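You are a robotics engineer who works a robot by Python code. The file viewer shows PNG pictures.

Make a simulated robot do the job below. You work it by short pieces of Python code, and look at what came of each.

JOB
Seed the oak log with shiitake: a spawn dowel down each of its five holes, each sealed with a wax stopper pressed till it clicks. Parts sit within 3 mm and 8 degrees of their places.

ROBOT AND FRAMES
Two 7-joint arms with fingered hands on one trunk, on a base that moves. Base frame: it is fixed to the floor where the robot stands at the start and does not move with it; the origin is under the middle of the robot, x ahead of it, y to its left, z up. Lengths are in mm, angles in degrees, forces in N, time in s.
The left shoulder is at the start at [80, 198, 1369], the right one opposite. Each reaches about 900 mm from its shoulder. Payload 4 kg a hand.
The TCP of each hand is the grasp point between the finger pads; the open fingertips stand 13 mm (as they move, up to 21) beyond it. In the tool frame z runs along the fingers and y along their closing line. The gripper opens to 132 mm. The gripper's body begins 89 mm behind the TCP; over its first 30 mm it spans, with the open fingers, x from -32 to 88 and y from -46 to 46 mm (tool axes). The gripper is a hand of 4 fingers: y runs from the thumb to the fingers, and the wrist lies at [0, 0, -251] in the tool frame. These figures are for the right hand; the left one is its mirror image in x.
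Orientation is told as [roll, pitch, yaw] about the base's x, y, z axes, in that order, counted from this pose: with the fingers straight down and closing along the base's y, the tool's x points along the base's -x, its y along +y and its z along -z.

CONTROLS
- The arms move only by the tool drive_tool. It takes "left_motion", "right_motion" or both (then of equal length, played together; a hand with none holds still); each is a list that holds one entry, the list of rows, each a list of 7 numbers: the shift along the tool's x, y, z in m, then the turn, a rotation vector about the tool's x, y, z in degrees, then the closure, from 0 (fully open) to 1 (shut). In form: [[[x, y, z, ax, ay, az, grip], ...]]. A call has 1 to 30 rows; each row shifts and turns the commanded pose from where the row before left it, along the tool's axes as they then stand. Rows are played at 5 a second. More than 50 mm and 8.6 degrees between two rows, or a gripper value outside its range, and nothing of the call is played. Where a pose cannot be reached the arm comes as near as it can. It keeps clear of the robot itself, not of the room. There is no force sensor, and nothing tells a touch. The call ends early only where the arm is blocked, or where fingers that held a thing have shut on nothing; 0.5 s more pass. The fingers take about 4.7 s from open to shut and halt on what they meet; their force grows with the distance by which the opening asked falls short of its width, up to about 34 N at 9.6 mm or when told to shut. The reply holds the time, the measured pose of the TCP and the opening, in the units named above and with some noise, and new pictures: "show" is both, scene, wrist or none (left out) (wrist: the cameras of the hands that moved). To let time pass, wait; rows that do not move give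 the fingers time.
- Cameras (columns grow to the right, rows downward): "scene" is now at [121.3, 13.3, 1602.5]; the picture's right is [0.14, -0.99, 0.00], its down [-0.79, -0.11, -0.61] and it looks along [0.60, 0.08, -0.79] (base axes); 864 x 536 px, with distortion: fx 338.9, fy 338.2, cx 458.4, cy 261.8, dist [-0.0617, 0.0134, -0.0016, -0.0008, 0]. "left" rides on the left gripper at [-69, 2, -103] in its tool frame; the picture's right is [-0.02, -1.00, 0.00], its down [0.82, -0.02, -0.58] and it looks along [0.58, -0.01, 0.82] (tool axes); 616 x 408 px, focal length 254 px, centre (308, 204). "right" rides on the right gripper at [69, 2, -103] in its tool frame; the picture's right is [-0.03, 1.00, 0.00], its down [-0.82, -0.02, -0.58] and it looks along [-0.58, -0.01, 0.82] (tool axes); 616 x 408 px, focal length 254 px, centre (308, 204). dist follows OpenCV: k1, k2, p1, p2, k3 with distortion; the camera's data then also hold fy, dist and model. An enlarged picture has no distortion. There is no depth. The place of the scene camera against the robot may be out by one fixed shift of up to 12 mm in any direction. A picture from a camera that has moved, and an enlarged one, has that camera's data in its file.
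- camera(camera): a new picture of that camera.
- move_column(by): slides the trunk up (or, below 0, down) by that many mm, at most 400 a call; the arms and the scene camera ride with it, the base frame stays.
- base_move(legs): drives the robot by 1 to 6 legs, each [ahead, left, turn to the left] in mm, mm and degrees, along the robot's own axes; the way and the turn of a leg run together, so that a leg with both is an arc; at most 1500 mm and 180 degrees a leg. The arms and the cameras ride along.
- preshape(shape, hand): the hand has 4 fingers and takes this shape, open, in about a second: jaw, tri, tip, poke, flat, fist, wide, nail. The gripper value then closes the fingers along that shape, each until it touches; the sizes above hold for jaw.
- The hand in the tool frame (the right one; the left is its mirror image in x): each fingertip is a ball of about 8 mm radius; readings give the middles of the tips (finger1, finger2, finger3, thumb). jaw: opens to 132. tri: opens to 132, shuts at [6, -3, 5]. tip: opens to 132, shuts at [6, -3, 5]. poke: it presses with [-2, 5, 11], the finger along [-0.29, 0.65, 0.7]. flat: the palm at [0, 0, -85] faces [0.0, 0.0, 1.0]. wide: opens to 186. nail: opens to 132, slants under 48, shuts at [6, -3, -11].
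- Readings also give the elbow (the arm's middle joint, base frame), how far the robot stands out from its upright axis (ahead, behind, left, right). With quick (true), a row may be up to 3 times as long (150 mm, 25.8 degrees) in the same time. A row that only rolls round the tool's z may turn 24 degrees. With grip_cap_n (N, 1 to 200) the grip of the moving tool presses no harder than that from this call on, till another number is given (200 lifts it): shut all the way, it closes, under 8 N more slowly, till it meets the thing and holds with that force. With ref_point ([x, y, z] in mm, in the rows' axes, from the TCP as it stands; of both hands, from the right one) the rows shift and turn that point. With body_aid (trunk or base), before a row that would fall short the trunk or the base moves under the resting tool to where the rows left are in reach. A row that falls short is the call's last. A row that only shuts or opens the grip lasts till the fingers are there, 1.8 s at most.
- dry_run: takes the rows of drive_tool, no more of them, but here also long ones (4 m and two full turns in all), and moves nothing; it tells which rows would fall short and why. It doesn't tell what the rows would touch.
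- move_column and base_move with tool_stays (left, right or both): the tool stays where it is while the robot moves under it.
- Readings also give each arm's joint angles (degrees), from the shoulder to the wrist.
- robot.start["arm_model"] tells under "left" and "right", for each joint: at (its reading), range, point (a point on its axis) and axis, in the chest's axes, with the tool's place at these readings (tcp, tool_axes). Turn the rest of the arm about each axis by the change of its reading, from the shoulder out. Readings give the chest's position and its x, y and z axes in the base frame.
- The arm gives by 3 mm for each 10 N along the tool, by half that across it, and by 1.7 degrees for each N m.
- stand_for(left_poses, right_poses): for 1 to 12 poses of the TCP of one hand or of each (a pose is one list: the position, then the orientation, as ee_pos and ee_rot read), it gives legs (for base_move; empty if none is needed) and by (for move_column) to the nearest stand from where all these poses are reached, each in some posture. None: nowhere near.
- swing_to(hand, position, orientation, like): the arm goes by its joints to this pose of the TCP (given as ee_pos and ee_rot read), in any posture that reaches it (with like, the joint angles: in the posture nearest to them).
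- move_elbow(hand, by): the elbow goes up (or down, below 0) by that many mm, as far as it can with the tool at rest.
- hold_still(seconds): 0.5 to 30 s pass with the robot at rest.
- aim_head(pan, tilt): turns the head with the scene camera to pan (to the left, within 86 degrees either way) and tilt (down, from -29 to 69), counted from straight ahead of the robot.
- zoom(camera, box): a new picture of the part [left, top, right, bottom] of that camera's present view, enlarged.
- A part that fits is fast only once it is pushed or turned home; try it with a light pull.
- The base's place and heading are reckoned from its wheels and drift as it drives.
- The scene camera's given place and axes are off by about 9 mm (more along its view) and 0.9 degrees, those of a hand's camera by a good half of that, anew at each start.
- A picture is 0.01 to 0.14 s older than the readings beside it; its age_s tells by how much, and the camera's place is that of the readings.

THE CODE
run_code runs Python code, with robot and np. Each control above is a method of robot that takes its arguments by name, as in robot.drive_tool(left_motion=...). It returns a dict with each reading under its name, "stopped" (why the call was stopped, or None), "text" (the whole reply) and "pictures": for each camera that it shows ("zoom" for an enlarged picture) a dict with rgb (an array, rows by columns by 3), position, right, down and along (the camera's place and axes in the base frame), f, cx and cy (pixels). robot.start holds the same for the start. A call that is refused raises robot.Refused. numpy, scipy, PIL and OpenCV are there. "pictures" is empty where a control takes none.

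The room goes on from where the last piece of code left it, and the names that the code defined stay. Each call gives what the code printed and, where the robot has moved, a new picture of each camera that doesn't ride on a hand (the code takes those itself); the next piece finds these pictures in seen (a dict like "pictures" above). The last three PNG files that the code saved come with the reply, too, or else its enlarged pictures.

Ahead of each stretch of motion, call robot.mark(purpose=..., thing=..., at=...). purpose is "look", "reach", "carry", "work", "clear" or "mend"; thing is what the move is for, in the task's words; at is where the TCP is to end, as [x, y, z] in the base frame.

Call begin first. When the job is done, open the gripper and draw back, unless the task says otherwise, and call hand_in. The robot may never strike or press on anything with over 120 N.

Request:
begin()

```text
The code runs in /workdir/runs/start0.
t: 0.0
left_ee_pos: [428.1, 312.8, 987.7]
left_ee_rot: [0.0, 0.1, -0.1]
left_gripper_width: 132.0
left_shape: jaw
left_fingertips: [[-18.3, 74.0, 5.3], [17.6, 74.2, 4.8], [17.9, -74.4, 5.9], [-17.8, -74.7, 5.5]]
left_joint angles: [18.3, -27.5, 77.3, 65.9, 66.6, -155.6, 138.3]
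left_elbow: [149.4, 221.2, 1138.6]
right_ee_pos: [387.0, -44.0, 987.2]
right_ee_rot: [0.1, 0.0, 0.1]
right_gripper_width: 131.7
right_shape: jaw
right_fingertips: [[17.9, 73.8, 5.5], [-18.3, 73.6, 3.7], [-17.9, -74.1, 4.8], [17.9, -73.5, 4.9]]
right_joint angles: [-26.6, -31.0, 74.3, 74.9, 105.8, 163.9, 42.4]
right_elbow: [127.4, -174.0, 1129.5]
trunk travel left (down, up): [-778.0, 62.0]
robot x, y, heading: [4.2, 1.7, -0.3]
stands out: [523.0, 275.0, 396.0, 312.0]
chest position: [2.4, 0.9, 1368.2]
chest axes: [[1.0, 0.0, -0.0014], [0.0, 1.0, -0.0005], [0.0014, 0.0005, 1.0]]
head pan, tilt: [8.0, 52.4]
at 0 s; pictures: scene
```

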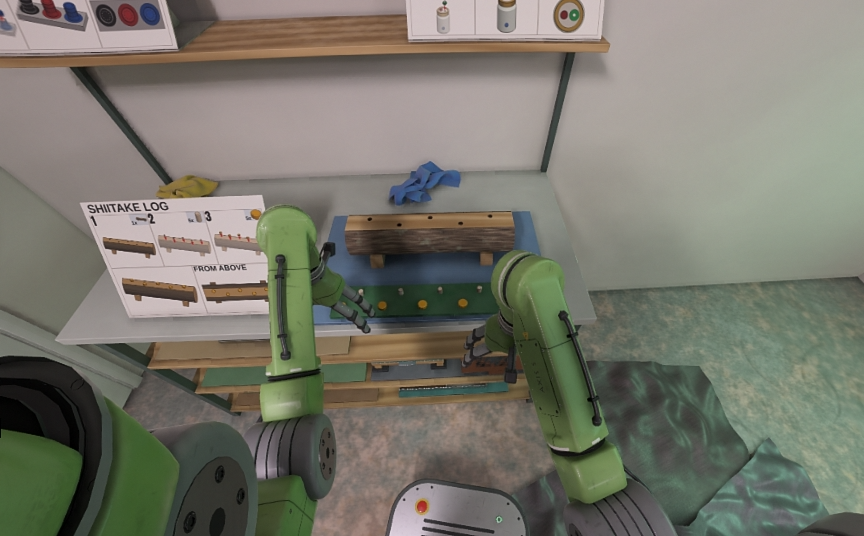

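```python
from PIL import Image
print(robot.start.keys())
print(robot.start['arm_model'])
def save(p,name): Image.fromarray(p['rgb']).save(name)
r=robot.zoom(camera='scene',box=[70,180,290,330]); save(r['pictures']['zoom'],'a.png'); print({k:v for k,v in r['pictures']['zoom'].items() if k!='rgb'}, r['pictures']['zoom']['rgb'].shape)
r=robot.zoom(camera='scene',box=[320,190,540,340]); save(r['pictures']['zoom'],'b.png')
```

```text
dict_keys(['stopped', 'text', 't', 'left_ee_pos', 'left_ee_rot', 'left_gripper_width', 'left_shape', 'left_fingertips', 'left_joint angles', 'left_elbow', 'right_ee_pos', 'right_ee_rot', 'right_gripper_width', 'right_shape', 'right_fingertips', 'right_joint angles', 'right_elbow', 'trunk travel left (down, up)', 'robot x, y, heading', 'stands out', 'chest position', 'chest axes', 'head pan, tilt', 'pictures', 'arm_model'])
{'left': {'at': [18.3, -27.48, 77.31, 65.93, 66.58, -155.6, 138.28], 'range': [[-107.0, 107.0], [-66.0, 124.0], [-26.0, 95.0], [2.0, 147.0], [-164.0, 164.0], [-164.0, 164.0], [-172.0, 172.0]], 'point': [[77.9, 196.8, 100.4], [78.0, 196.8, 0.4], [4.7, 172.6, -148.8], [148.7, 220.2, -229.3], [247.0, 252.7, -219.2], [424.3, 311.3, -128.7], [424.5, 311.5, -198.7]], 'axis': [[-0.0014, -0.0005, 1.0], [0.314, -0.9494, -0.0001], [0.314, -0.9494, -0.0001], [0.314, -0.9494, -0.0001], [-0.8545, -0.2826, -0.4359], [-0.6482, -0.5769, 0.4971], [-0.0032, -0.0018, 1.0]], 'slides': [False, False, False, False, False, False, False], 'tcp': [425.1, 311.8, -380.1], 'tool_axes': [[-1.0, 0.0005, -0.0032], [0.0005, 1.0, 0.0018], [0.0032, 0.0018, -1.0]]}, 'right': {'at': [-26.64, -31.05, 74.26, 74.89, 105.81, 163.88, 42.45], 'range': [[-107.0, 107.0], [-66.0, 124.0], [-26.0, 95.0], [2.0, 147.0], [-164.0, 164.0], [-164.0, 164.0], [-172.0, 172.0]], 'point':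 [[77.9, -198.3, 100.2], [78.0, -198.3, 0.1], [0.8, -237.0, -143.9], [127.2, -173.6, -241.4], [219.4, -127.4, -227.0], [382.8, -45.4, -129.1], [383.0, -45.3, -199.1]], 'axis': [[0.0014, 0.0005, -1.0], [0.4484, -0.8938, 0.0002], [0.4484, -0.8938, 0.0002], [0.4484, -0.8938, 0.0002], [0.7878, 0.3953, 0.4723], [0.6401, 0.5849, -0.4982], [0.0022, 0.0009, -1.0]], 'slides': [False, False, False, False, False, False, False], 'tcp': [383.4, -45.2, -380.4], 'tool_axes': [[-1.0, 0.0, -0.0022], [0.0, 1.0, 0.0009], [0.0022, 0.0009, -1.0]]}}
{'position': array([ 121.3,   13.3, 1602.5]), 'right': array([ 1.390e-01, -9.903e-01,  3.000e-04]), 'down': array([-0.7858, -0.1105, -0.6085]), 'along': array([ 0.6027,  0.0843, -0.7935]), 'f': 1138.0, 'cx': 1412.8, 'cy': 289.8, 'age_s': 0.024} (538, 864, 3)
at 0 s; pictures: a.png, b.png
```

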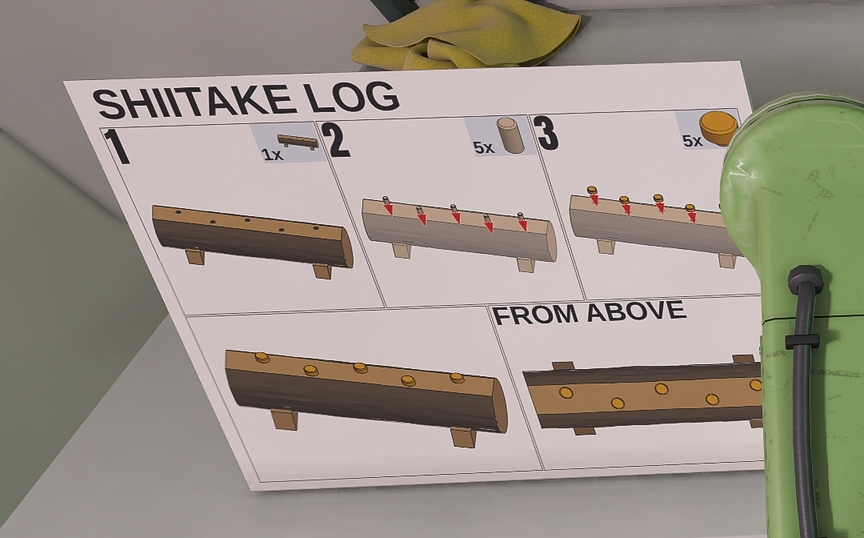

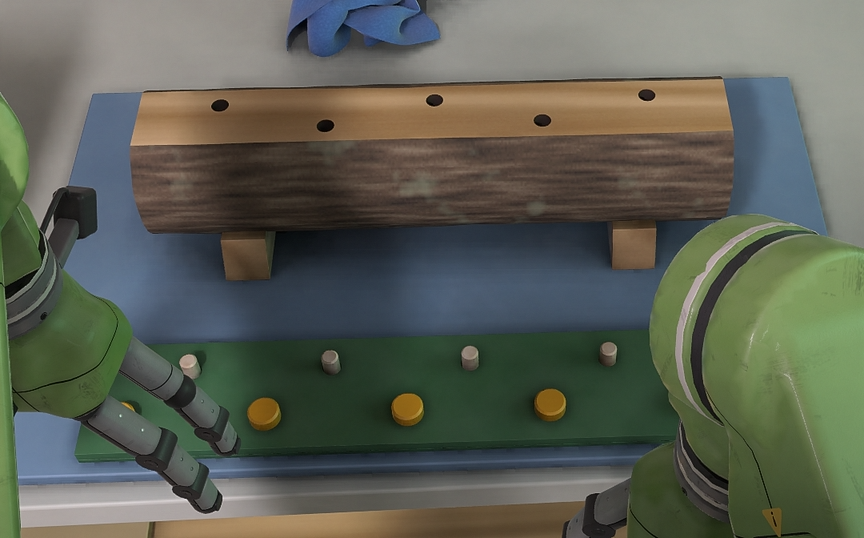

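```python
for c in ['left','right']:
    r=robot.camera(camera=c); save(r['pictures'][c],c+'.png'); print({k:v for k,v in r['pictures'][c].items() if k!='rgb'})
print({k:v for k,v in robot.start['pictures']['scene'].items() if k!='rgb'})
```

```text
{'position': array([ 499.2,  314.5, 1089.5]), 'right': array([ 2.440e-02, -9.997e-01, -5.000e-04]), 'down': array([-0.8169, -0.0201,  0.5765]), 'along': array([-0.5764, -0.0136, -0.817 ]), 'f': 253.8, 'cx': 308.0, 'cy': 204.0, 'age_s': 0.035}
{'position': array([ 316.8,  -42. , 1090.6]), 'right': array([ 2.570e-02,  9.997e-01, -9.000e-04]), 'down': array([ 0.8166, -0.0204,  0.5769]), 'along': array([ 0.5768, -0.0155, -0.8168]), 'f': 253.8, 'cx': 308.0, 'cy': 204.0, 'age_s': 0.029}
{'position': array([ 121.3,   13.3, 1602.5]), 'right': array([ 1.390e-01, -9.903e-01,  3.000e-04]), 'down': array([-0.7858, -0.1105, -0.6085]), 'along': array([ 0.6027,  0.0843, -0.7935]), 'f': 338.9, 'cx': 458.4, 'cy': 261.8, 'fy': 338.2, 'dist': array([-0.0617,  0.0134, -0.0016, -0.0008,  0.    ]), 'model': 'radial', 'age_s': 0.024}
at 0 s; pictures: left.png, right.png
```

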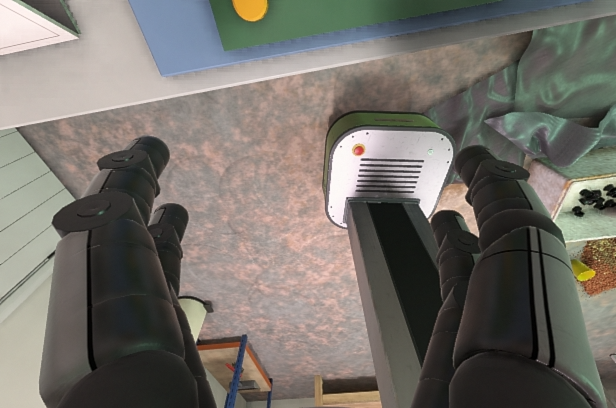

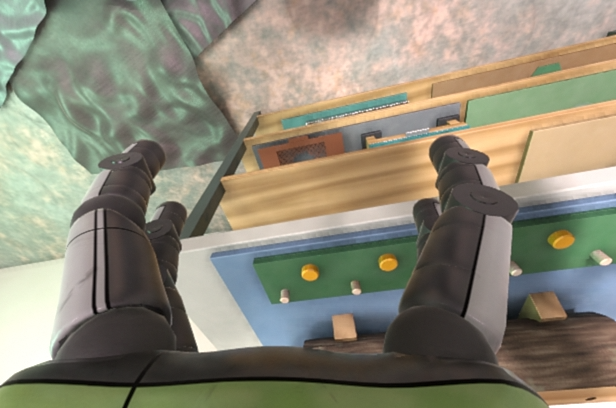

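```python
Z={}
def zoom(cam,box,name):
    r=robot.zoom(camera=cam,box=box); p=r['pictures']['zoom']; save(p,name+'.png'); Z[name]=p; return p
zoom('scene',[345,270,435,326],'s1')
zoom('scene',[415,270,505,326],'s2')
zoom('right',[260,220,440,340],'r1')
for k in Z: print(k,{a:b for a,b in Z[k].items() if a!='rgb'},Z[k]['rgb'].shape)
```

```text
s1 {'position': array([ 121.3,   13.3, 1602.5]), 'right': array([ 1.390e-01, -9.903e-01,  3.000e-04]), 'down': array([-0.7858, -0.1105, -0.6085]), 'along': array([ 0.6027,  0.0843, -0.7935]), 'f': 3207.5, 'cx': 1084.3, 'cy': -77.8, 'age_s': 0.024} (538, 864, 3)
s2 {'position': array([ 121.3,   13.3, 1602.5]), 'right': array([ 1.390e-01, -9.903e-01,  3.000e-04]), 'down': array([-0.7858, -0.1105, -0.6085]), 'along': array([ 0.6027,  0.0843, -0.7935]), 'f': 3228.3, 'cx': 416.7, 'cy': -78.3, 'age_s': 0.024} (538, 864, 3)
r1 {'position': array([ 316.8,  -42. , 1090.6]), 'right': array([ 2.570e-02,  9.997e-01, -9.000e-04]), 'down': array([ 0.8166, -0.0204,  0.5769]), 'along': array([ 0.5768, -0.0155, -0.8168]), 'f': 863.1, 'cx': 165.2, 'cy': -54.4, 'age_s': 0.029} (408, 616, 3)
at 0 s; pictures: s1.png, s2.png, r1.png
```

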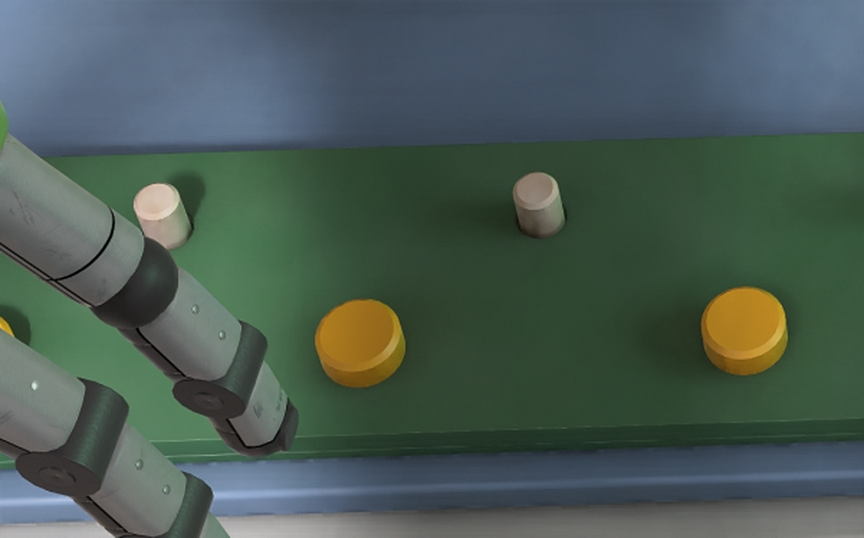

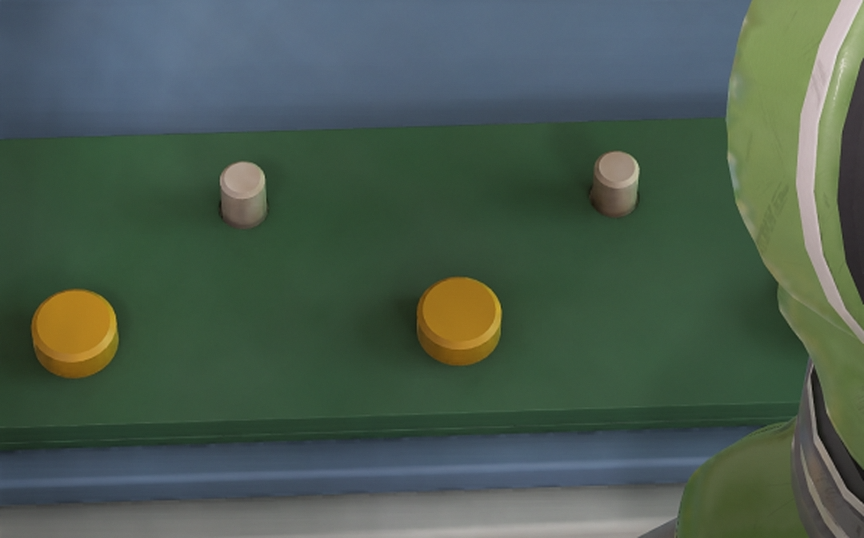

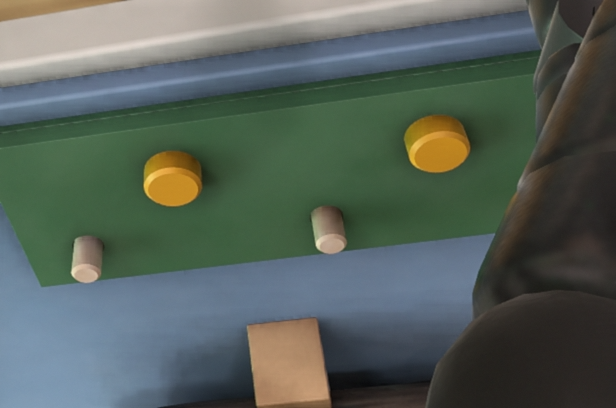

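```python
zoom('scene',[180,200,270,256],'c1')
zoom('scene',[340,195,440,257],'h1')
zoom('scene',[420,195,520,257],'h2')
```

```text
at 0 s; pictures: c1.png, h1.png, h2.png
```

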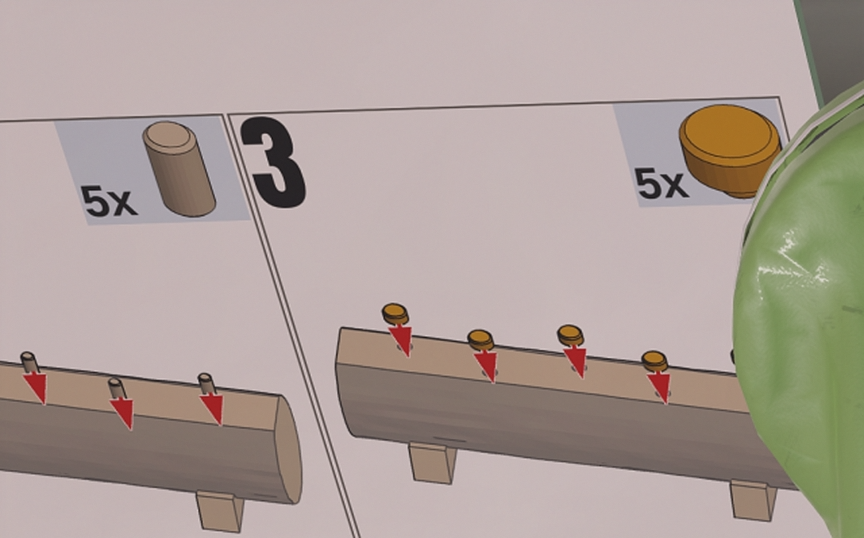

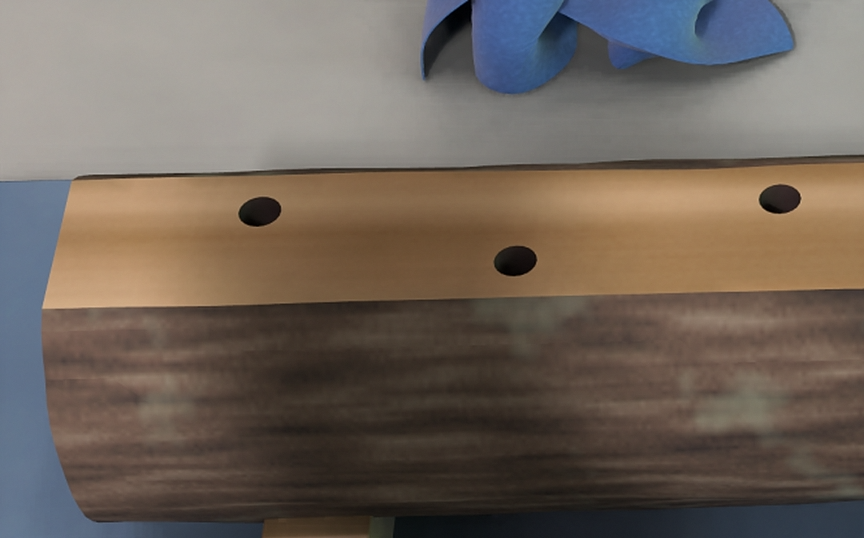

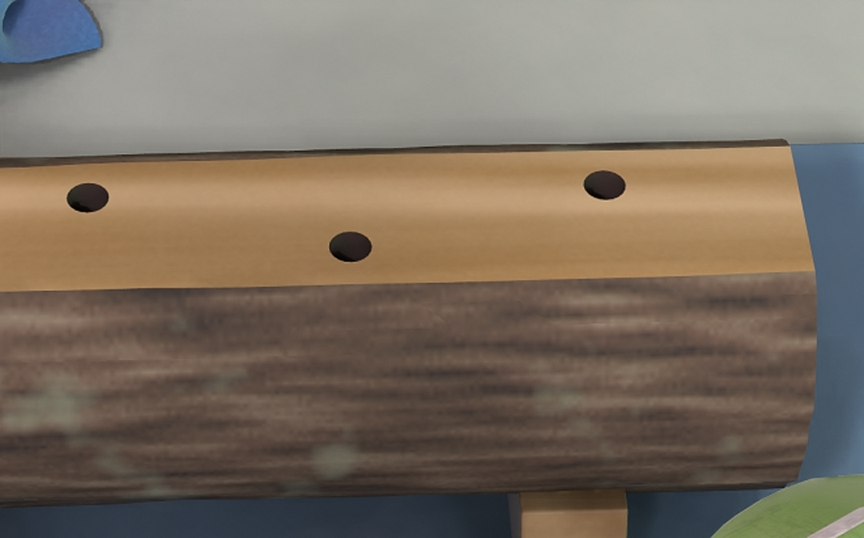

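```python
import cv2
from scipy.spatial.transform import Rotation as Rot
def ray(p,u,v):
    if 'dist' in p:
        K=np.array([[p['f'],0,p['cx']],[0,p['fy'],p['cy']],[0,0,1]])
        x,y=cv2.undistortPoints(np.array([[[u,v]]],float),K,np.array(p['dist']))[0,0]
    else: x=(u-p['cx'])/p['f']; y=(v-p['cy'])/p['f']
    d=np.array(p['along'])+x*np.array(p['right'])+y*np.array(p['down'])
    return np.array(p['position'],float),d/np.linalg.norm(d)
def tri(rs):
    A=np.zeros((3,3));b=np.zeros(3)
    for o,d in rs:
        M=np.eye(3)-np.outer(d,d);A+=M;b+=M@o
    x=np.linalg.solve(A,b)
    return x,[np.linalg.norm(np.cross(x-o,d)) for o,d in rs]
def onz(p,u,v,z):
    o,d=ray(p,u,v); return o+d*(z-o[2])/d[2]
def proj(p,X):
    q=np.array(X,float)-p['position']; z=q@p['along']
    return np.array([p['cx']+p['f']*(q@p['right'])/z,p['cy']+p['f']*(q@p['down'])/z])
np.set_printoptions(precision=1,suppress=True)
print(tri([ray(Z['s2'],617,167),ray(Z['r1'],331,244)]))
print(tri([ray(Z['s2'],459,309),ray(Z['r1'],439,152)]))
zoom('right',[480,200,616,300],'r2')
zoom('right',[480,310,616,408],'r3')
zoom('left',[150,0,350,130],'l1')
```

```text
(array([591.9,  19. , 891. ]), [np.float64(7.10510758671297), np.float64(7.105107586712988)])
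(array([552.1,  55.5, 880. ]), [np.float64(7.904859083159587), np.float64(7.904859083159567)])
at 0 s; pictures: r2.png, r3.png, l1.png
```

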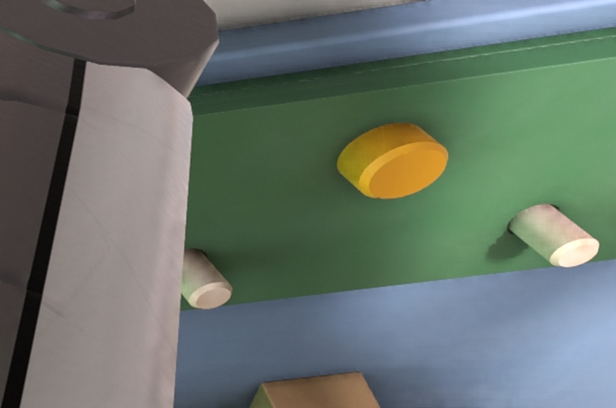

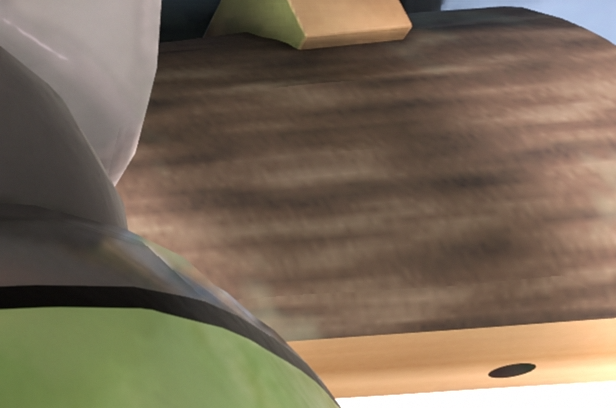

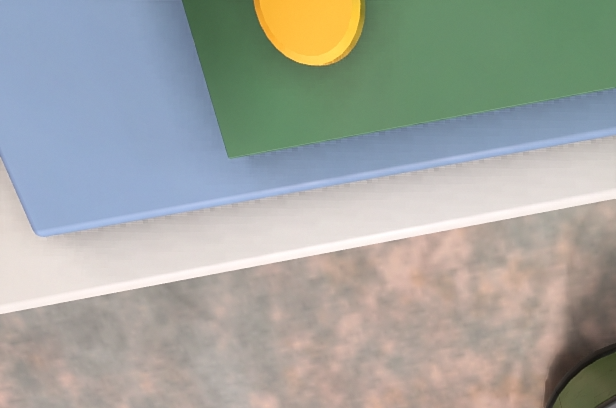

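```python
print('D1',tri([ray(Z['s1'],157,200),ray(Z['r2'],575,254)]))
print('S2',tri([ray(Z['s1'],359,332),ray(Z['r2'],408,170)]))
print('D2',tri([ray(Z['s1'],536,188),ray(Z['r2'],212,297)]))
print('H1',tri([ray(Z['h1'],259,211),ray(Z['r3'],512,371)]))
for z in [860,880,900]:
    print(z,[onz(Z[k],u,v,z) for k,u,v in [('s1',157,200),('s1',536,188),('s2',243,178),('s2',617,167)]])
    print(z,[onz(Z[k],u,v,z) for k,u,v in [('r2',575,254),('r2',212,297),('r1',331,244),('r1',86,274)]])
for z in [950,980]:
    print(z,[onz(Z[k],u,v,z) for k,u,v in [('h1',259,211),('h1',515,261),('h1',780,199),('h2',350,247),('h2',604,185)]])
print(robot.start['text'])
```

```text
D1 (array([557.1, 322.1, 873.3]), [np.float64(9.28153073634025), np.float64(9.281530736340118)])
S2 (array([526.6, 258.9, 868.4]), [np.float64(8.268145107987385), np.float64(8.268145107987449)])
D2 (array([572.5, 219.8, 875.8]), [np.float64(8.920101136289045), np.float64(8.920101136289176)])
H1 (array([725.2, 328.9, 961.8]), [np.float64(9.475370910021331), np.float64(9.475370910021029)])
860 [array([555.1, 330.1, 860. ]), array([573.3, 228.3, 860. ]), array([591.3, 126.9, 860. ]), array([609.1,  26.1, 860. ])]
860 [array([584. , 345.9, 860. ]), array([602.5, 237.7, 860. ]), array([639.5,  21.3, 860. ]), array([658.6, -86.4, 860. ])]
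880 [array([543.4, 321.5, 880. ]), array([561.2, 222.5, 880. ]), array([578.6, 123.9, 880. ]), array([595.9,  25.7, 880. ])]
880 [array([560.9, 312.3, 880. ]), array([577.8, 213.4, 880. ]), array([611.5,  15.8, 880. ]), array([628.9, -82.6, 880. ])]
900 [array([531.7, 313. , 900. ]), array([549. , 216.8, 900. ]), array([565.9, 120.8, 900. ]), array([582.8,  25.4, 900. ])]
900 [array([537.7, 278.7, 900. ]), array([553. , 189.2, 900. ]), array([583.5,  10.3, 900. ]), array([599.3, -78.7, 900. ])]
950 [array([727.2, 339.8, 950. ]), array([717.3, 255. , 950. ]), array([755.2, 178.9, 950. ]), array([745.6,  94.8, 950. ]), array([783.4,  19.3, 950. ])]
980 [array([699.3, 324.8, 980. ]), array([689.9, 243.8, 980. ]), array([726. , 171.3, 980. ]), array([716.9,  91. , 980. ]), array([752.9,  19. , 980. ])]
t: 0.0
left_ee_pos: [428.1, 312.8, 987.7]
left_ee_rot: [0.0, 0.1, -0.1]
left_gripper_width: 132.0
left_shape: jaw
left_fingertips: [[-18.3, 74.0, 5.3], [17.6, 74.2, 4.8], [17.9, -74.4, 5.9], [-17.8, -74.7, 5.5]]
left_joint angles: [18.3, -27.5, 77.3, 65.9, 66.6, -155.6, 138.3]
left_elbow: [149.4, 221.2, 1138.6]
right_ee_pos: [387.0, -44.0, 987.2]
right_ee_rot: [0.1, 0.0, 0.1]
right_gripper_width: 131.7
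right_shape: jaw
right_fingertips: [[17.9, 73.8, 5.5], [-18.3, 73.6, 3.7], [-17.9, -74.1, 4.8], [17.9, -73.5, 4.9]]
right_joint angles: [-26.6, -31.0, 74.3, 74.9, 105.8, 163.9, 42.4]
right_elbow: [127.4, -174.0, 1129.5]
trunk travel left (down, up): [-778.0, 62.0]
robot x, y, heading: [4.2, 1.7, -0.3]
stands out: [523.0, 275.0, 396.0, 312.0]
chest position: [2.4, 0.9, 1368.2]
chest axes: [[1.0, 0.0, -0.0014], [0.0, 1.0, -0.0005], [0.0014, 0.0005, 1.0]]
head pan, tilt: [8.0, 52.4]
at 0 s; pictures: none, as the robot has not moved
```

```python
D0=[np.array([557,315,880.])+i*np.array([17.4,-98.5,0]) for i in range(5)]
S0=[d+np.array([-48,39,-5.]) for d in D0]
H0=[onz(Z[k],u,v,965)+np.array([12,-8,0]) for k,u,v in [('h1',259,211),('h1',515,261),('h1',780,199),('h2',350,247),('h2',604,185)]]
print(D0,S0,H0)
for yaw in [10,-35,-80,-170]:
    poses=[list(map(float,p))+[0,0,yaw] for p in [D0[0],D0[4],S0[0],S0[4],S0[0]+[0,0,130],S0[4]+[0,0,130],H0[0],H0[4],H0[0]+[0,0,60],H0[4]+[0,0,60]]]
    r=robot.stand_for(left_poses=poses); print(yaw,r['text'])
# table edge, base front, card
sc=robot.start['pictures']['scene']
print([onz(sc,u,v,845) for u,v in [(57,338),(596,318),(545,171),(130,318),(268,314)]])
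print([onz(sc,460,481,z) for z in (200,300,400)])
```

```text
[array([557., 315., 880.]), array([574.4, 216.5, 880. ]), array([591.8, 118. , 880. ]), array([609.2,  19.5, 880. ]), array([626.6, -79. , 880. ])] [array([509., 354., 875.]), array([526.4, 255.5, 875. ]), array([543.8, 157. , 875. ]), array([561.2,  58.5, 875. ]), array([578.6, -40. , 875. ])] [array([725.3, 324.3, 965. ]), array([715.6, 241.4, 965. ]), array([752.6, 167.1, 965. ]), array([743.2,  84.9, 965. ]), array([780.1,  11.2, 965. ])]
10 legs: [[225.0, -150.0, 0.0]]
by: 0.0
-35 legs: [[225.0, -150.0, 0.0]]
by: 0.0
-80 legs: [[225.0, -150.0, 0.0]]
by: 0.0
-170 legs: [[225.0, -150.0, 0.0]]
by: 0.0
[array([ 310.7, 1066.1,  845. ]), array([ 567.1, -275.7,  845. ]), array([1146.3, -156.5,  845. ]), array([392.2, 915.6, 845. ]), array([460.9, 553.1, 845. ])]
[array([214.2,  19.7, 200. ]), array([207.6,  19.2, 300. ]), array([201. ,  18.8, 400. ])]
at 0 s; pictures: scene
```

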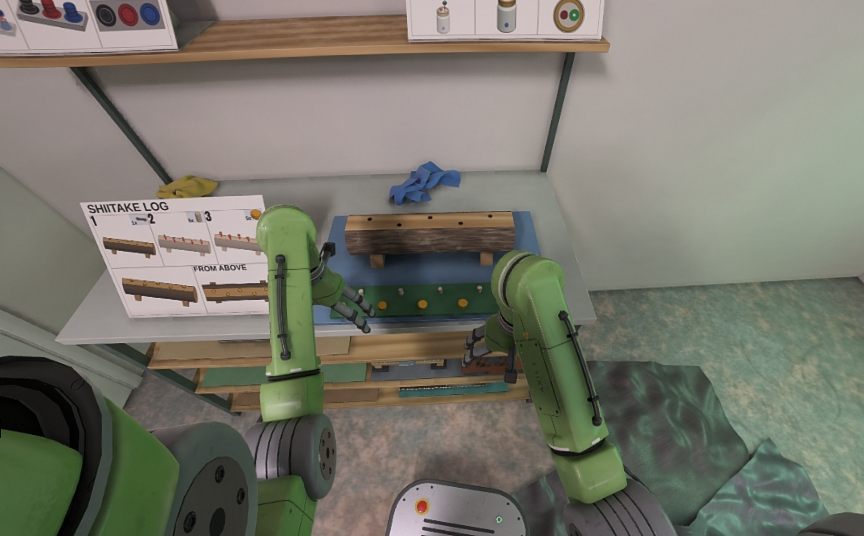

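```python
from scipy.optimize import least_squares
AM=robot.start['arm_model']
R0=np.diag([-1.,1,-1])
def Rof(rpy): return Rot.from_euler('xyz',rpy,degrees=True).as_matrix()@R0
def rpyof(R): return Rot.from_matrix(R@R0.T).as_euler('xyz',degrees=True)
def fk(h,q):
    m=AM[h]; R=np.eye(3); t=np.zeros(3); pts=[]
    for a,p,q0,qq in zip(m['axis'],m['point'],m['at'],q):
        a=np.array(a)/np.linalg.norm(a); p=np.array(p); pts.append(R@p+t)
        Rj=Rot.from_rotvec(a*np.radians(qq-q0)).as_matrix()
        t=R@(p-Rj@p)+t; R=R@Rj
    return R@np.array(m['tcp'])+t, R@np.array(m['tool_axes']).T, np.array(pts)
def ik(h,P,R,q0=None,w=0.002):
    m=AM[h]; lo,hi=np.array(m['range']).T
    q0=np.array(m['at']) if q0 is None else np.array(q0)
    def f(q):
        p,Rr,_=fk(h,q)
        return np.r_[p-P,np.degrees(Rot.from_matrix(Rr@R.T).as_rotvec())*5,w*(q-q0)]
    s=least_squares(f,np.clip(q0,lo+3.01,hi-3.01),bounds=(lo+3,hi-3),max_nfev=60)
    return s.x,np.linalg.norm(s.fun[:6])
def tochest(P,R,st):
    Rb=Rot.from_euler('z',st[2],degrees=True).as_matrix()
    return Rb.T@(np.array(P)-[st[0],st[1],st[3]]),Rb.T@R
T={'D1':D0[0],'D5':D0[4],'S1':S0[0],'S5':S0[4],'S1u':S0[0]+[30,0,100],'D5u':D0[4]+[0,0,120],'H1u':H0[0]+[0,0,50],'H2u':H0[1]+[0,0,50],'H5':H0[4],'H5u':H0[4]+[0,0,50]}
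for st in [(190,0,0,1368),(190,0,0,1420),(220,0,0,1400)]:
    print(st)
    for k,P in T.items():
        q,e=ik('left',*tochest(P,Rof([0,0,-80]),st)); print('  ',k,q,round(e,1))
```

```text
(190, 0, 0, 1368)
   D1 [  22.2  -26.5   44.4   90.4   53.2 -138.9   40.9] 0.0
   D5 [ -37.6    0.4   44.9   55.8   44.6 -126.2   92.2] 0.0
   S1 [  33.1  -30.4   42.6   95.6   52.5 -138.    29.4] 0.0
   S5 [ -37.4  -14.8   50.8   67.2   46.9 -129.8   94.2] 0.0
   S1u [  30.1  -37.1   72.5   81.8   71.5 -161.    51.4] 0.0
   D5u [ -37.6   -0.4   60.7   55.9   68.3 -157.4  115.9] 0.0
   H1u [  15.6    7.1   56.1   54.1   71.5 -161.    65.9] 0.0
   H2u [   5.7   -1.6   65.2   53.6   71.5 -161.    75.8] 0.0
   H5 [ -19.9   27.    34.4   44.    49.3 -133.4   79.3] 0.0
   H5u [ -19.9   28.    39.    44.4   58.1 -145.4   88. ] 0.0
(190, 0, 0, 1420)
   D1 [  22.2  -24.3   37.8   86.7   43.8 -124.9   31.5] 0.0
   D5 [ -37.6    2.4   39.3   51.3   37.6 -113.8   85.1] 0.0
   S1 [  33.1  -27.    34.1   92.8   43.5 -124.5   20.4] 0.0
   S5 [ -37.4  -13.    45.8   62.3   39.2 -116.9   86.6] 0.0
   S1u [  30.1  -23.    42.7   97.3   70.6 -160.    50.4] 0.0
   D5u [ -37.6   -0.1   52.    58.8   56.7 -143.6  104.3] 0.0
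   H1u [  15.6    9.7   40.8   63.3   62.5 -150.8   56.9] 0.0
   H2u [   5.7    3.2   45.    67.2   66.1 -155.    70.5] 0.0
   H5 [ -19.9   27.3   29.7   40.9   41.6 -121.2   71.5] 0.0
   H5u [ -19.9   26.9   34.2   43.9   49.  -133.    78.9] 0.0
(220, 0, 0, 1400)
   D1 [  24.5  -31.2   41.6   92.5   46.5 -129.3   32. ] 0.0
   D5 [ -40.1   -4.8   44.8   57.4   41.2 -120.4   91.2] 0.0
   S1 [  36.7  -32.1   35.8   99.3   46.6 -129.3   19.9] 0.0
   S5 [ -40.2  -19.4   49.7   68.5   42.5 -122.6   92.6] 0.0
   S1u [  33.1  -34.4   55.7   95.9   71.5 -161.    48.4] 0.0
   D5u [ -40.    -6.6   58.9   61.8   63.2 -151.5  113.1] 0.0
   H1u [  16.6    1.    51.2   65.    71.5 -161.    64.9] 0.0
   H2u [   6.1   -7.6   59.3   65.5   71.5 -161.    75.4] 0.0
   H5 [ -21.1   18.2   37.8   48.    47.8 -131.2   78.9] 0.0
   H5u [ -21.1   18.9   41.9   50.    57.1 -144.    88.1] 0.0
at 0 s; pictures: none, as the robot has not moved
```

```python
robot.mark(purpose='reach',thing='spawn dowel',at=[557,315,880])
r=robot.move_column(by=45); print(r['stopped'])
r=robot.base_move(legs=[[190,0,0]]); print(r['text'])
last=r
for c in ['left','right']:
    r=robot.camera(camera=c); save(r['pictures'][c],c+'.png'); Z[c+'0']=r['pictures'][c]
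print(r.keys())
```

```text
None
t: 3.6
left_ee_pos: [617.4, 315.8, 1031.9]
left_ee_rot: [0.0, 0.0, 0.4]
left_gripper_width: 132.0
left_shape: jaw
left_fingertips: [[-18.3, 74.0, 5.3], [17.6, 74.2, 4.8], [17.9, -74.4, 5.9], [-17.8, -74.7, 5.5]]
left_joint angles: [18.3, -28.0, 78.6, 65.1, 66.5, -155.5, 138.2]
left_elbow: [339.7, 223.7, 1186.4]
right_ee_pos: [578.5, -40.5, 1029.8]
right_ee_rot: [0.0, 0.1, 0.4]
right_gripper_width: 131.7
right_shape: jaw
right_fingertips: [[17.9, 73.8, 5.5], [-18.3, 73.6, 3.7], [-17.9, -74.1, 4.8], [17.9, -73.5, 4.9]]
right_joint angles: [-26.7, -31.5, 75.3, 74.2, 105.9, 163.8, 42.6]
right_elbow: [321.6, -172.3, 1173.3]
trunk travel left (down, up): [-821.0, 19.0]
robot x, y, heading: [190.9, 1.7, 0.5]
stands out: [524.0, 275.0, 396.0, 313.0]
chest position: [194.0, -0.8, 1411.6]
chest axes: [[1.0, 0.0071, -0.0028], [-0.0071, 1.0, -0.0006], [0.0028, 0.0006, 1.0]]
head pan, tilt: [8.0, 52.4]
dict_keys(['stopped', 'text', 'taken', 'pictures'])
at 4 s; pictures: scene, left.png, right.png
```

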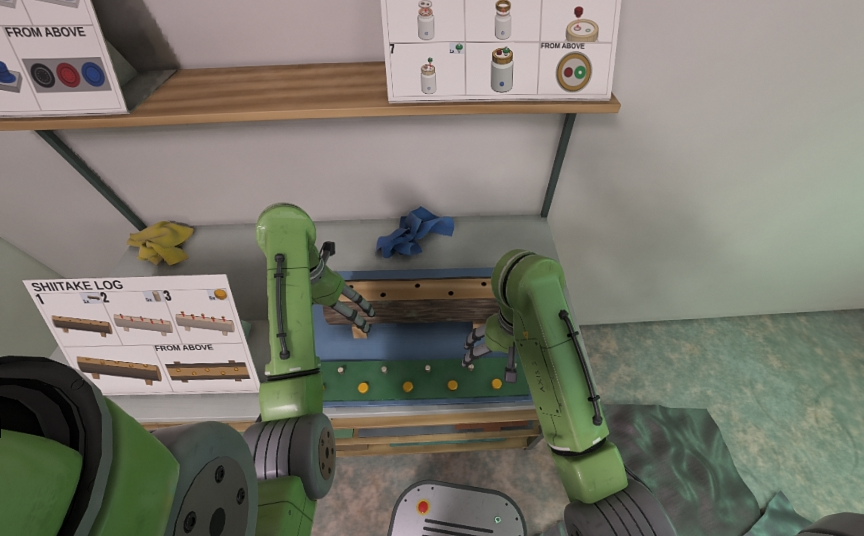

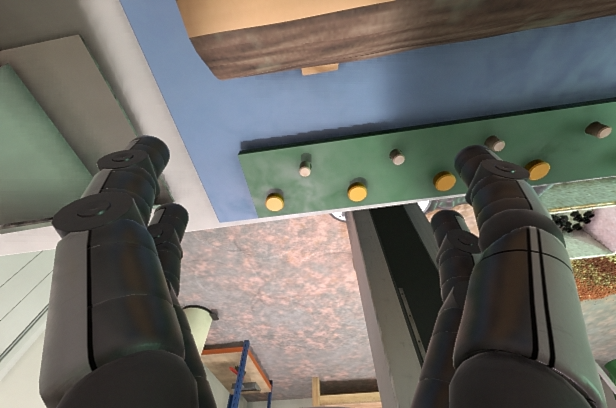

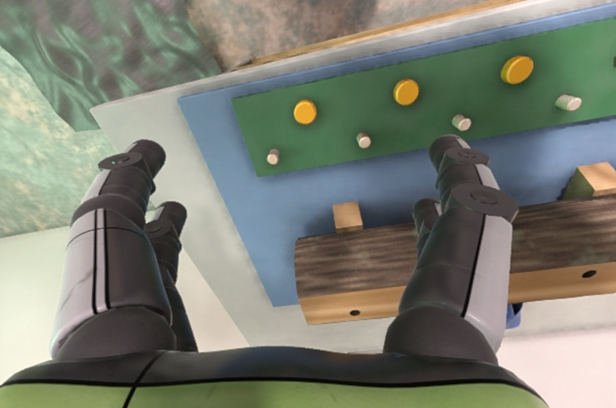

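```python
print(r['text'],r['taken'])
import time
def zat(cam,u,v,k=6):
    W,Hh=(864,536) if cam=='scene' else (616,408)
    w,h=W/k,Hh/k
    l=min(max(u-w/2,0),W-w); t=min(max(v-h/2,0),Hh-h)
    return robot.zoom(camera=cam,box=[int(round(l)),int(round(t)),int(round(l+w)),int(round(t+h))])['pictures']['zoom']
def sheet(ims,name,cols=2,scale=1):
    ims=[i['rgb'] if isinstance(i,dict) else i for i in ims]
    h=max(i.shape[0] for i in ims);w=max(i.shape[1] for i in ims)
    rows=(len(ims)+cols-1)//cols
    S=np.zeros((rows*h,cols*w,3),np.uint8)
    for n,i in enumerate(ims): S[n//cols*h:n//cols*h+i.shape[0],n%cols*w:n%cols*w+i.shape[1]]=i
    if scale!=1: S=cv2.resize(S,None,fx=scale,fy=scale,interpolation=cv2.INTER_AREA if scale<1 else cv2.INTER_CUBIC)
    Image.fromarray(S).save(name)
t0=time.time()
V={}
V[0]={k:zat('left',u,v) for k,(u,v) in {'D1':(305,169),'S1':(275,202),'D2':(397,158),'S2':(357,192),'D3':(496,144),'S3':(445,181),'S4':(538,170),'D4':(598,130)}.items()}
print(time.time()-t0)
np.set_printoptions(precision=4,suppress=True)
for k,p in V[0].items(): print(k,{a:b for a,b in p.items() if a!='rgb'})
sheet([V[0][k] for k in ['D1','S1','D2','S2']],'a.png')
sheet([V[0][k] for k in ['D3','S3','D4','S4']],'b.png')
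F0=[zat('left',u,v,4) for u,v in [(150,190),(470,195)]]
sheet(F0,'c.png')
```

```text
taken 
5.334823369979858
D1 {'position': array([ 687.9,  318. , 1133.7]), 'right': array([ 0.0327, -0.9995, -0.0003]), 'down': array([-0.8146, -0.0268,  0.5795]), 'along': array([-0.5792, -0.0187, -0.815 ]), 'f': 1523.1, 'cx': 326.0, 'cy': 414.0, 'age_s': 0.019}
S1 {'position': array([ 687.9,  318. , 1133.7]), 'right': array([ 0.0327, -0.9995, -0.0003]), 'down': array([-0.8146, -0.0268,  0.5795]), 'along': array([-0.5792, -0.0187, -0.815 ]), 'f': 1523.1, 'cx': 506.0, 'cy': 216.0, 'age_s': 0.019}
D2 {'position': array([ 687.9,  318. , 1133.7]), 'right': array([ 0.0327, -0.9995, -0.0003]), 'down': array([-0.8146, -0.0268,  0.5795]), 'along': array([-0.5792, -0.0187, -0.815 ]), 'f': 1523.1, 'cx': -226.0, 'cy': 480.0, 'age_s': 0.019}
S2 {'position': array([ 687.9,  318. , 1133.7]), 'right': array([ 0.0327, -0.9995, -0.0003]), 'down': array([-0.8146, -0.0268,  0.5795]), 'along': array([-0.5792, -0.0187, -0.815 ]), 'f': 1523.1, 'cx': 14.0, 'cy': 276.0, 'age_s': 0.019}
D3 {'position': array([ 687.9,  318. , 1133.7]), 'right': array([ 0.0327, -0.9995, -0.0003]), 'down': array([-0.8146, -0.0268,  0.5795]), 'along': array([-0.5792, -0.0187, -0.815 ]), 'f': 1523.1, 'cx': -820.0, 'cy': 564.0, 'age_s': 0.019}
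S3 {'position': array([ 687.9,  318. , 1133.7]), 'right': array([ 0.0327, -0.9995, -0.0003]), 'down': array([-0.8146, -0.0268,  0.5795]), 'along': array([-0.5792, -0.0187, -0.815 ]), 'f': 1523.1, 'cx': -514.0, 'cy': 342.0, 'age_s': 0.019}
S4 {'position': array([ 687.9,  318. , 1133.7]), 'right': array([ 0.0327, -0.9995, -0.0003]), 'down': array([-0.8146, -0.0268,  0.5795]), 'along': array([-0.5792, -0.0187, -0.815 ]), 'f': 1523.1, 'cx': -1072.0, 'cy': 408.0, 'age_s': 0.019}
D4 {'position': array([ 687.9,  318. , 1133.7]), 'right': array([ 0.0327, -0.9995, -0.0003]), 'down': array([-0.8146, -0.0268,  0.5795]), 'along': array([-0.5792, -0.0187, -0.815 ]), 'f': 1518.1, 'cx': -1226.0, 'cy': 646.6, 'age_s': 0.019}
at 4 s; pictures: a.png, b.png, c.png
```

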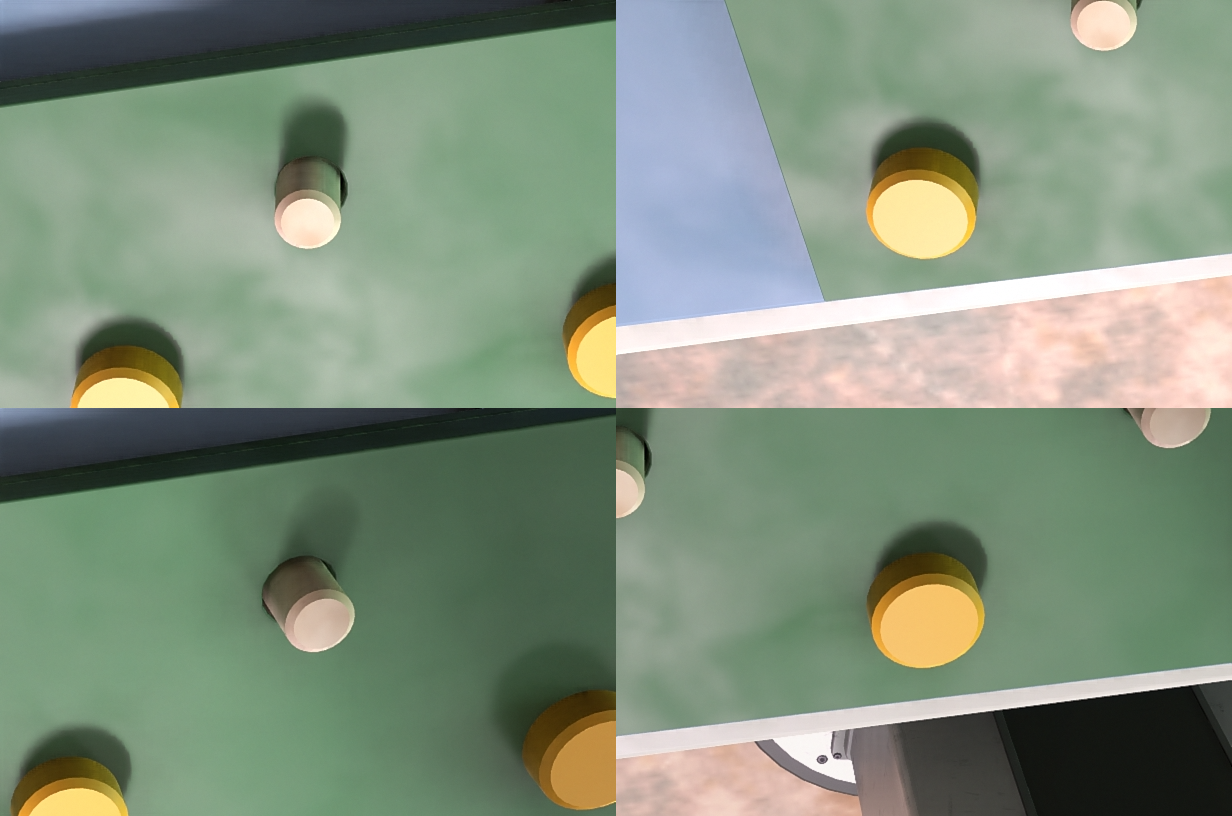

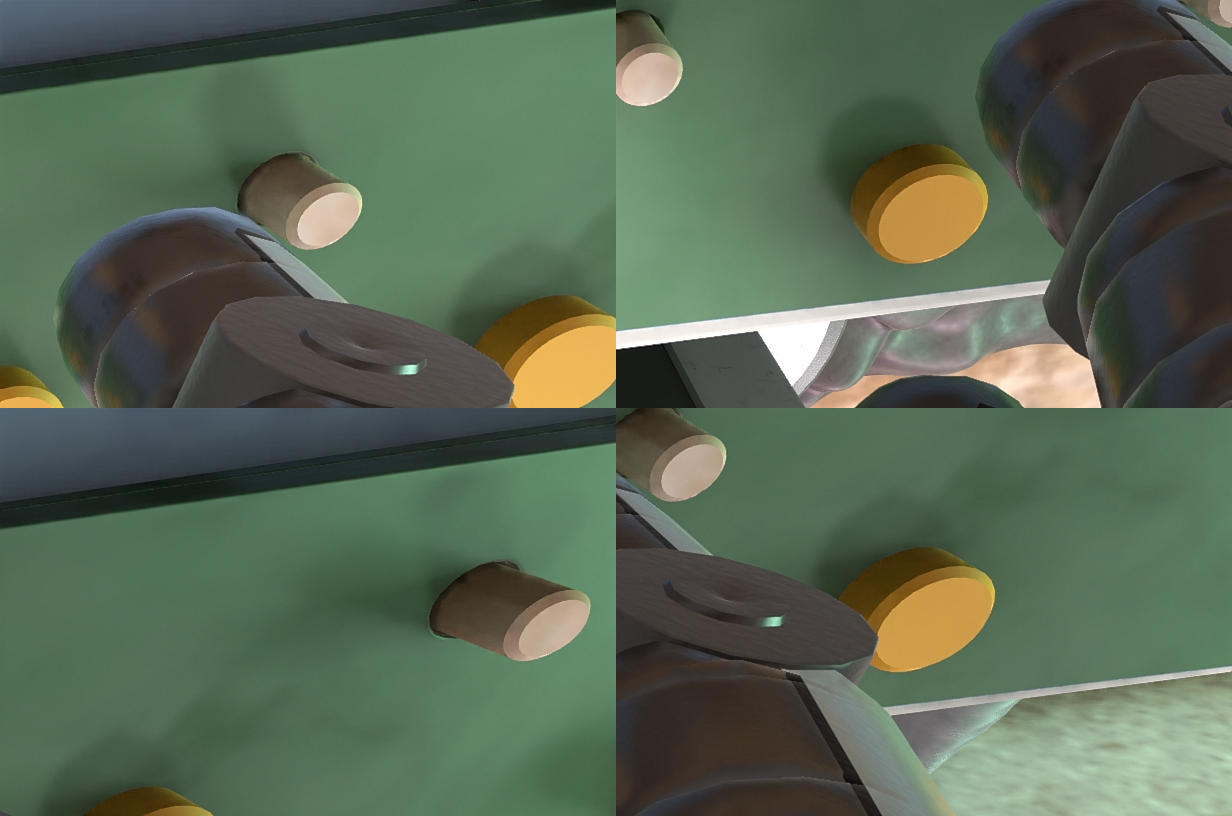

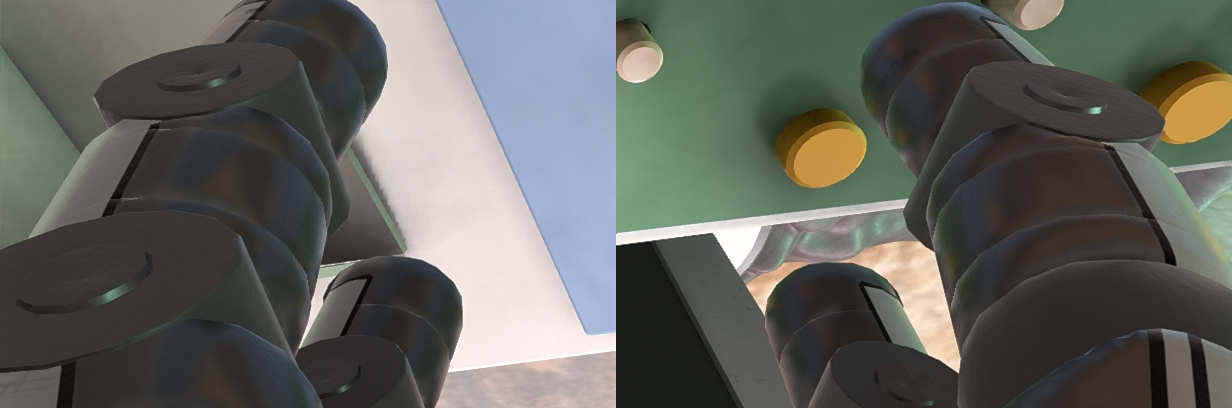

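```python
np.set_printoptions(precision=2,suppress=True)
LOG=[('start',robot.start),('base',last)]
V[0]['_state']=last
robot.mark(purpose='reach',thing='spawn dowel 1',at=[557,315,880])
last=robot.preshape(shape='tri',hand='left'); print(last['text']); LOG.append(('pre',last))
r=robot.camera(camera='left'); save(r['pictures']['left'],'left.png'); print({a:b.tolist() if hasattr(b,'tolist') else b for a,b in r['pictures']['left'].items() if a!='rgb'})
for k,uv,z in [('D1',(308,220),880),('D2',(321,215),880),('D3',(327,218),880),('D4',(550,219),880),('S1',(304,215),875),('S2',(313,215),875),('S3',(313,214),875),('S4',(320,214),875)]:
    print(k,onz(V[0][k],*uv,z))
```

```text
t: 4.5
left_ee_pos: [615.1, 314.9, 1032.9]
left_ee_rot: [0.0, -0.1, 0.4]
left_gripper_width: 132.0
left_shape: tri
left_fingertips: [[-18.3, 74.0, 5.3], [17.6, 74.2, 4.8], [17.9, -74.4, 5.9], [-17.8, -74.7, 5.5]]
left_joint angles: [18.4, -28.0, 78.6, 65.1, 66.5, -155.5, 138.1]
left_elbow: [339.7, 223.7, 1186.4]
right_ee_pos: [577.0, -42.6, 1033.1]
right_ee_rot: [0.0, 0.0, 0.4]
right_gripper_width: 131.7
right_shape: jaw
right_fingertips: [[17.9, 73.8, 5.5], [-18.3, 73.6, 3.7], [-17.9, -74.1, 4.8], [17.9, -73.5, 4.9]]
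right_joint angles: [-26.7, -31.5, 75.3, 74.2, 105.9, 163.7, 42.6]
right_elbow: [321.1, -174.1, 1170.8]
trunk travel left (down, up): [-821.0, 19.0]
robot x, y, heading: [190.7, 1.7, 0.5]
stands out: [522.0, 275.0, 396.0, 313.0]
chest position: [191.4, 0.4, 1411.7]
chest axes: [[1.0, 0.0071, -0.0011], [-0.0071, 1.0, -0.0005], [0.0011, 0.0005, 1.0]]
head pan, tilt: [8.0, 52.4]
{'position': [685.8, 318.1, 1135.0], 'right': [0.0318, -0.9995, -0.0008], 'down': [-0.8159, -0.0264, 0.5776], 'along': [-0.5774, -0.0178, -0.8163], 'f': 253.8, 'cx': 308.0, 'cy': 204.0, 'age_s': 0.051}
D1 [552.08 317.01 880.  ]
D2 [569.98 214.69 880.  ]
D3 [588.89 112.95 880.  ]
D4 [607.14  11.96 880.  ]
S1 [502.92 354.13 875.  ]
S2 [521.2  252.01 875.  ]
S3 [540.27 150.55 875.  ]
S4 [558.25  47.76 875.  ]
at 4 s; pictures: scene, left.png
```

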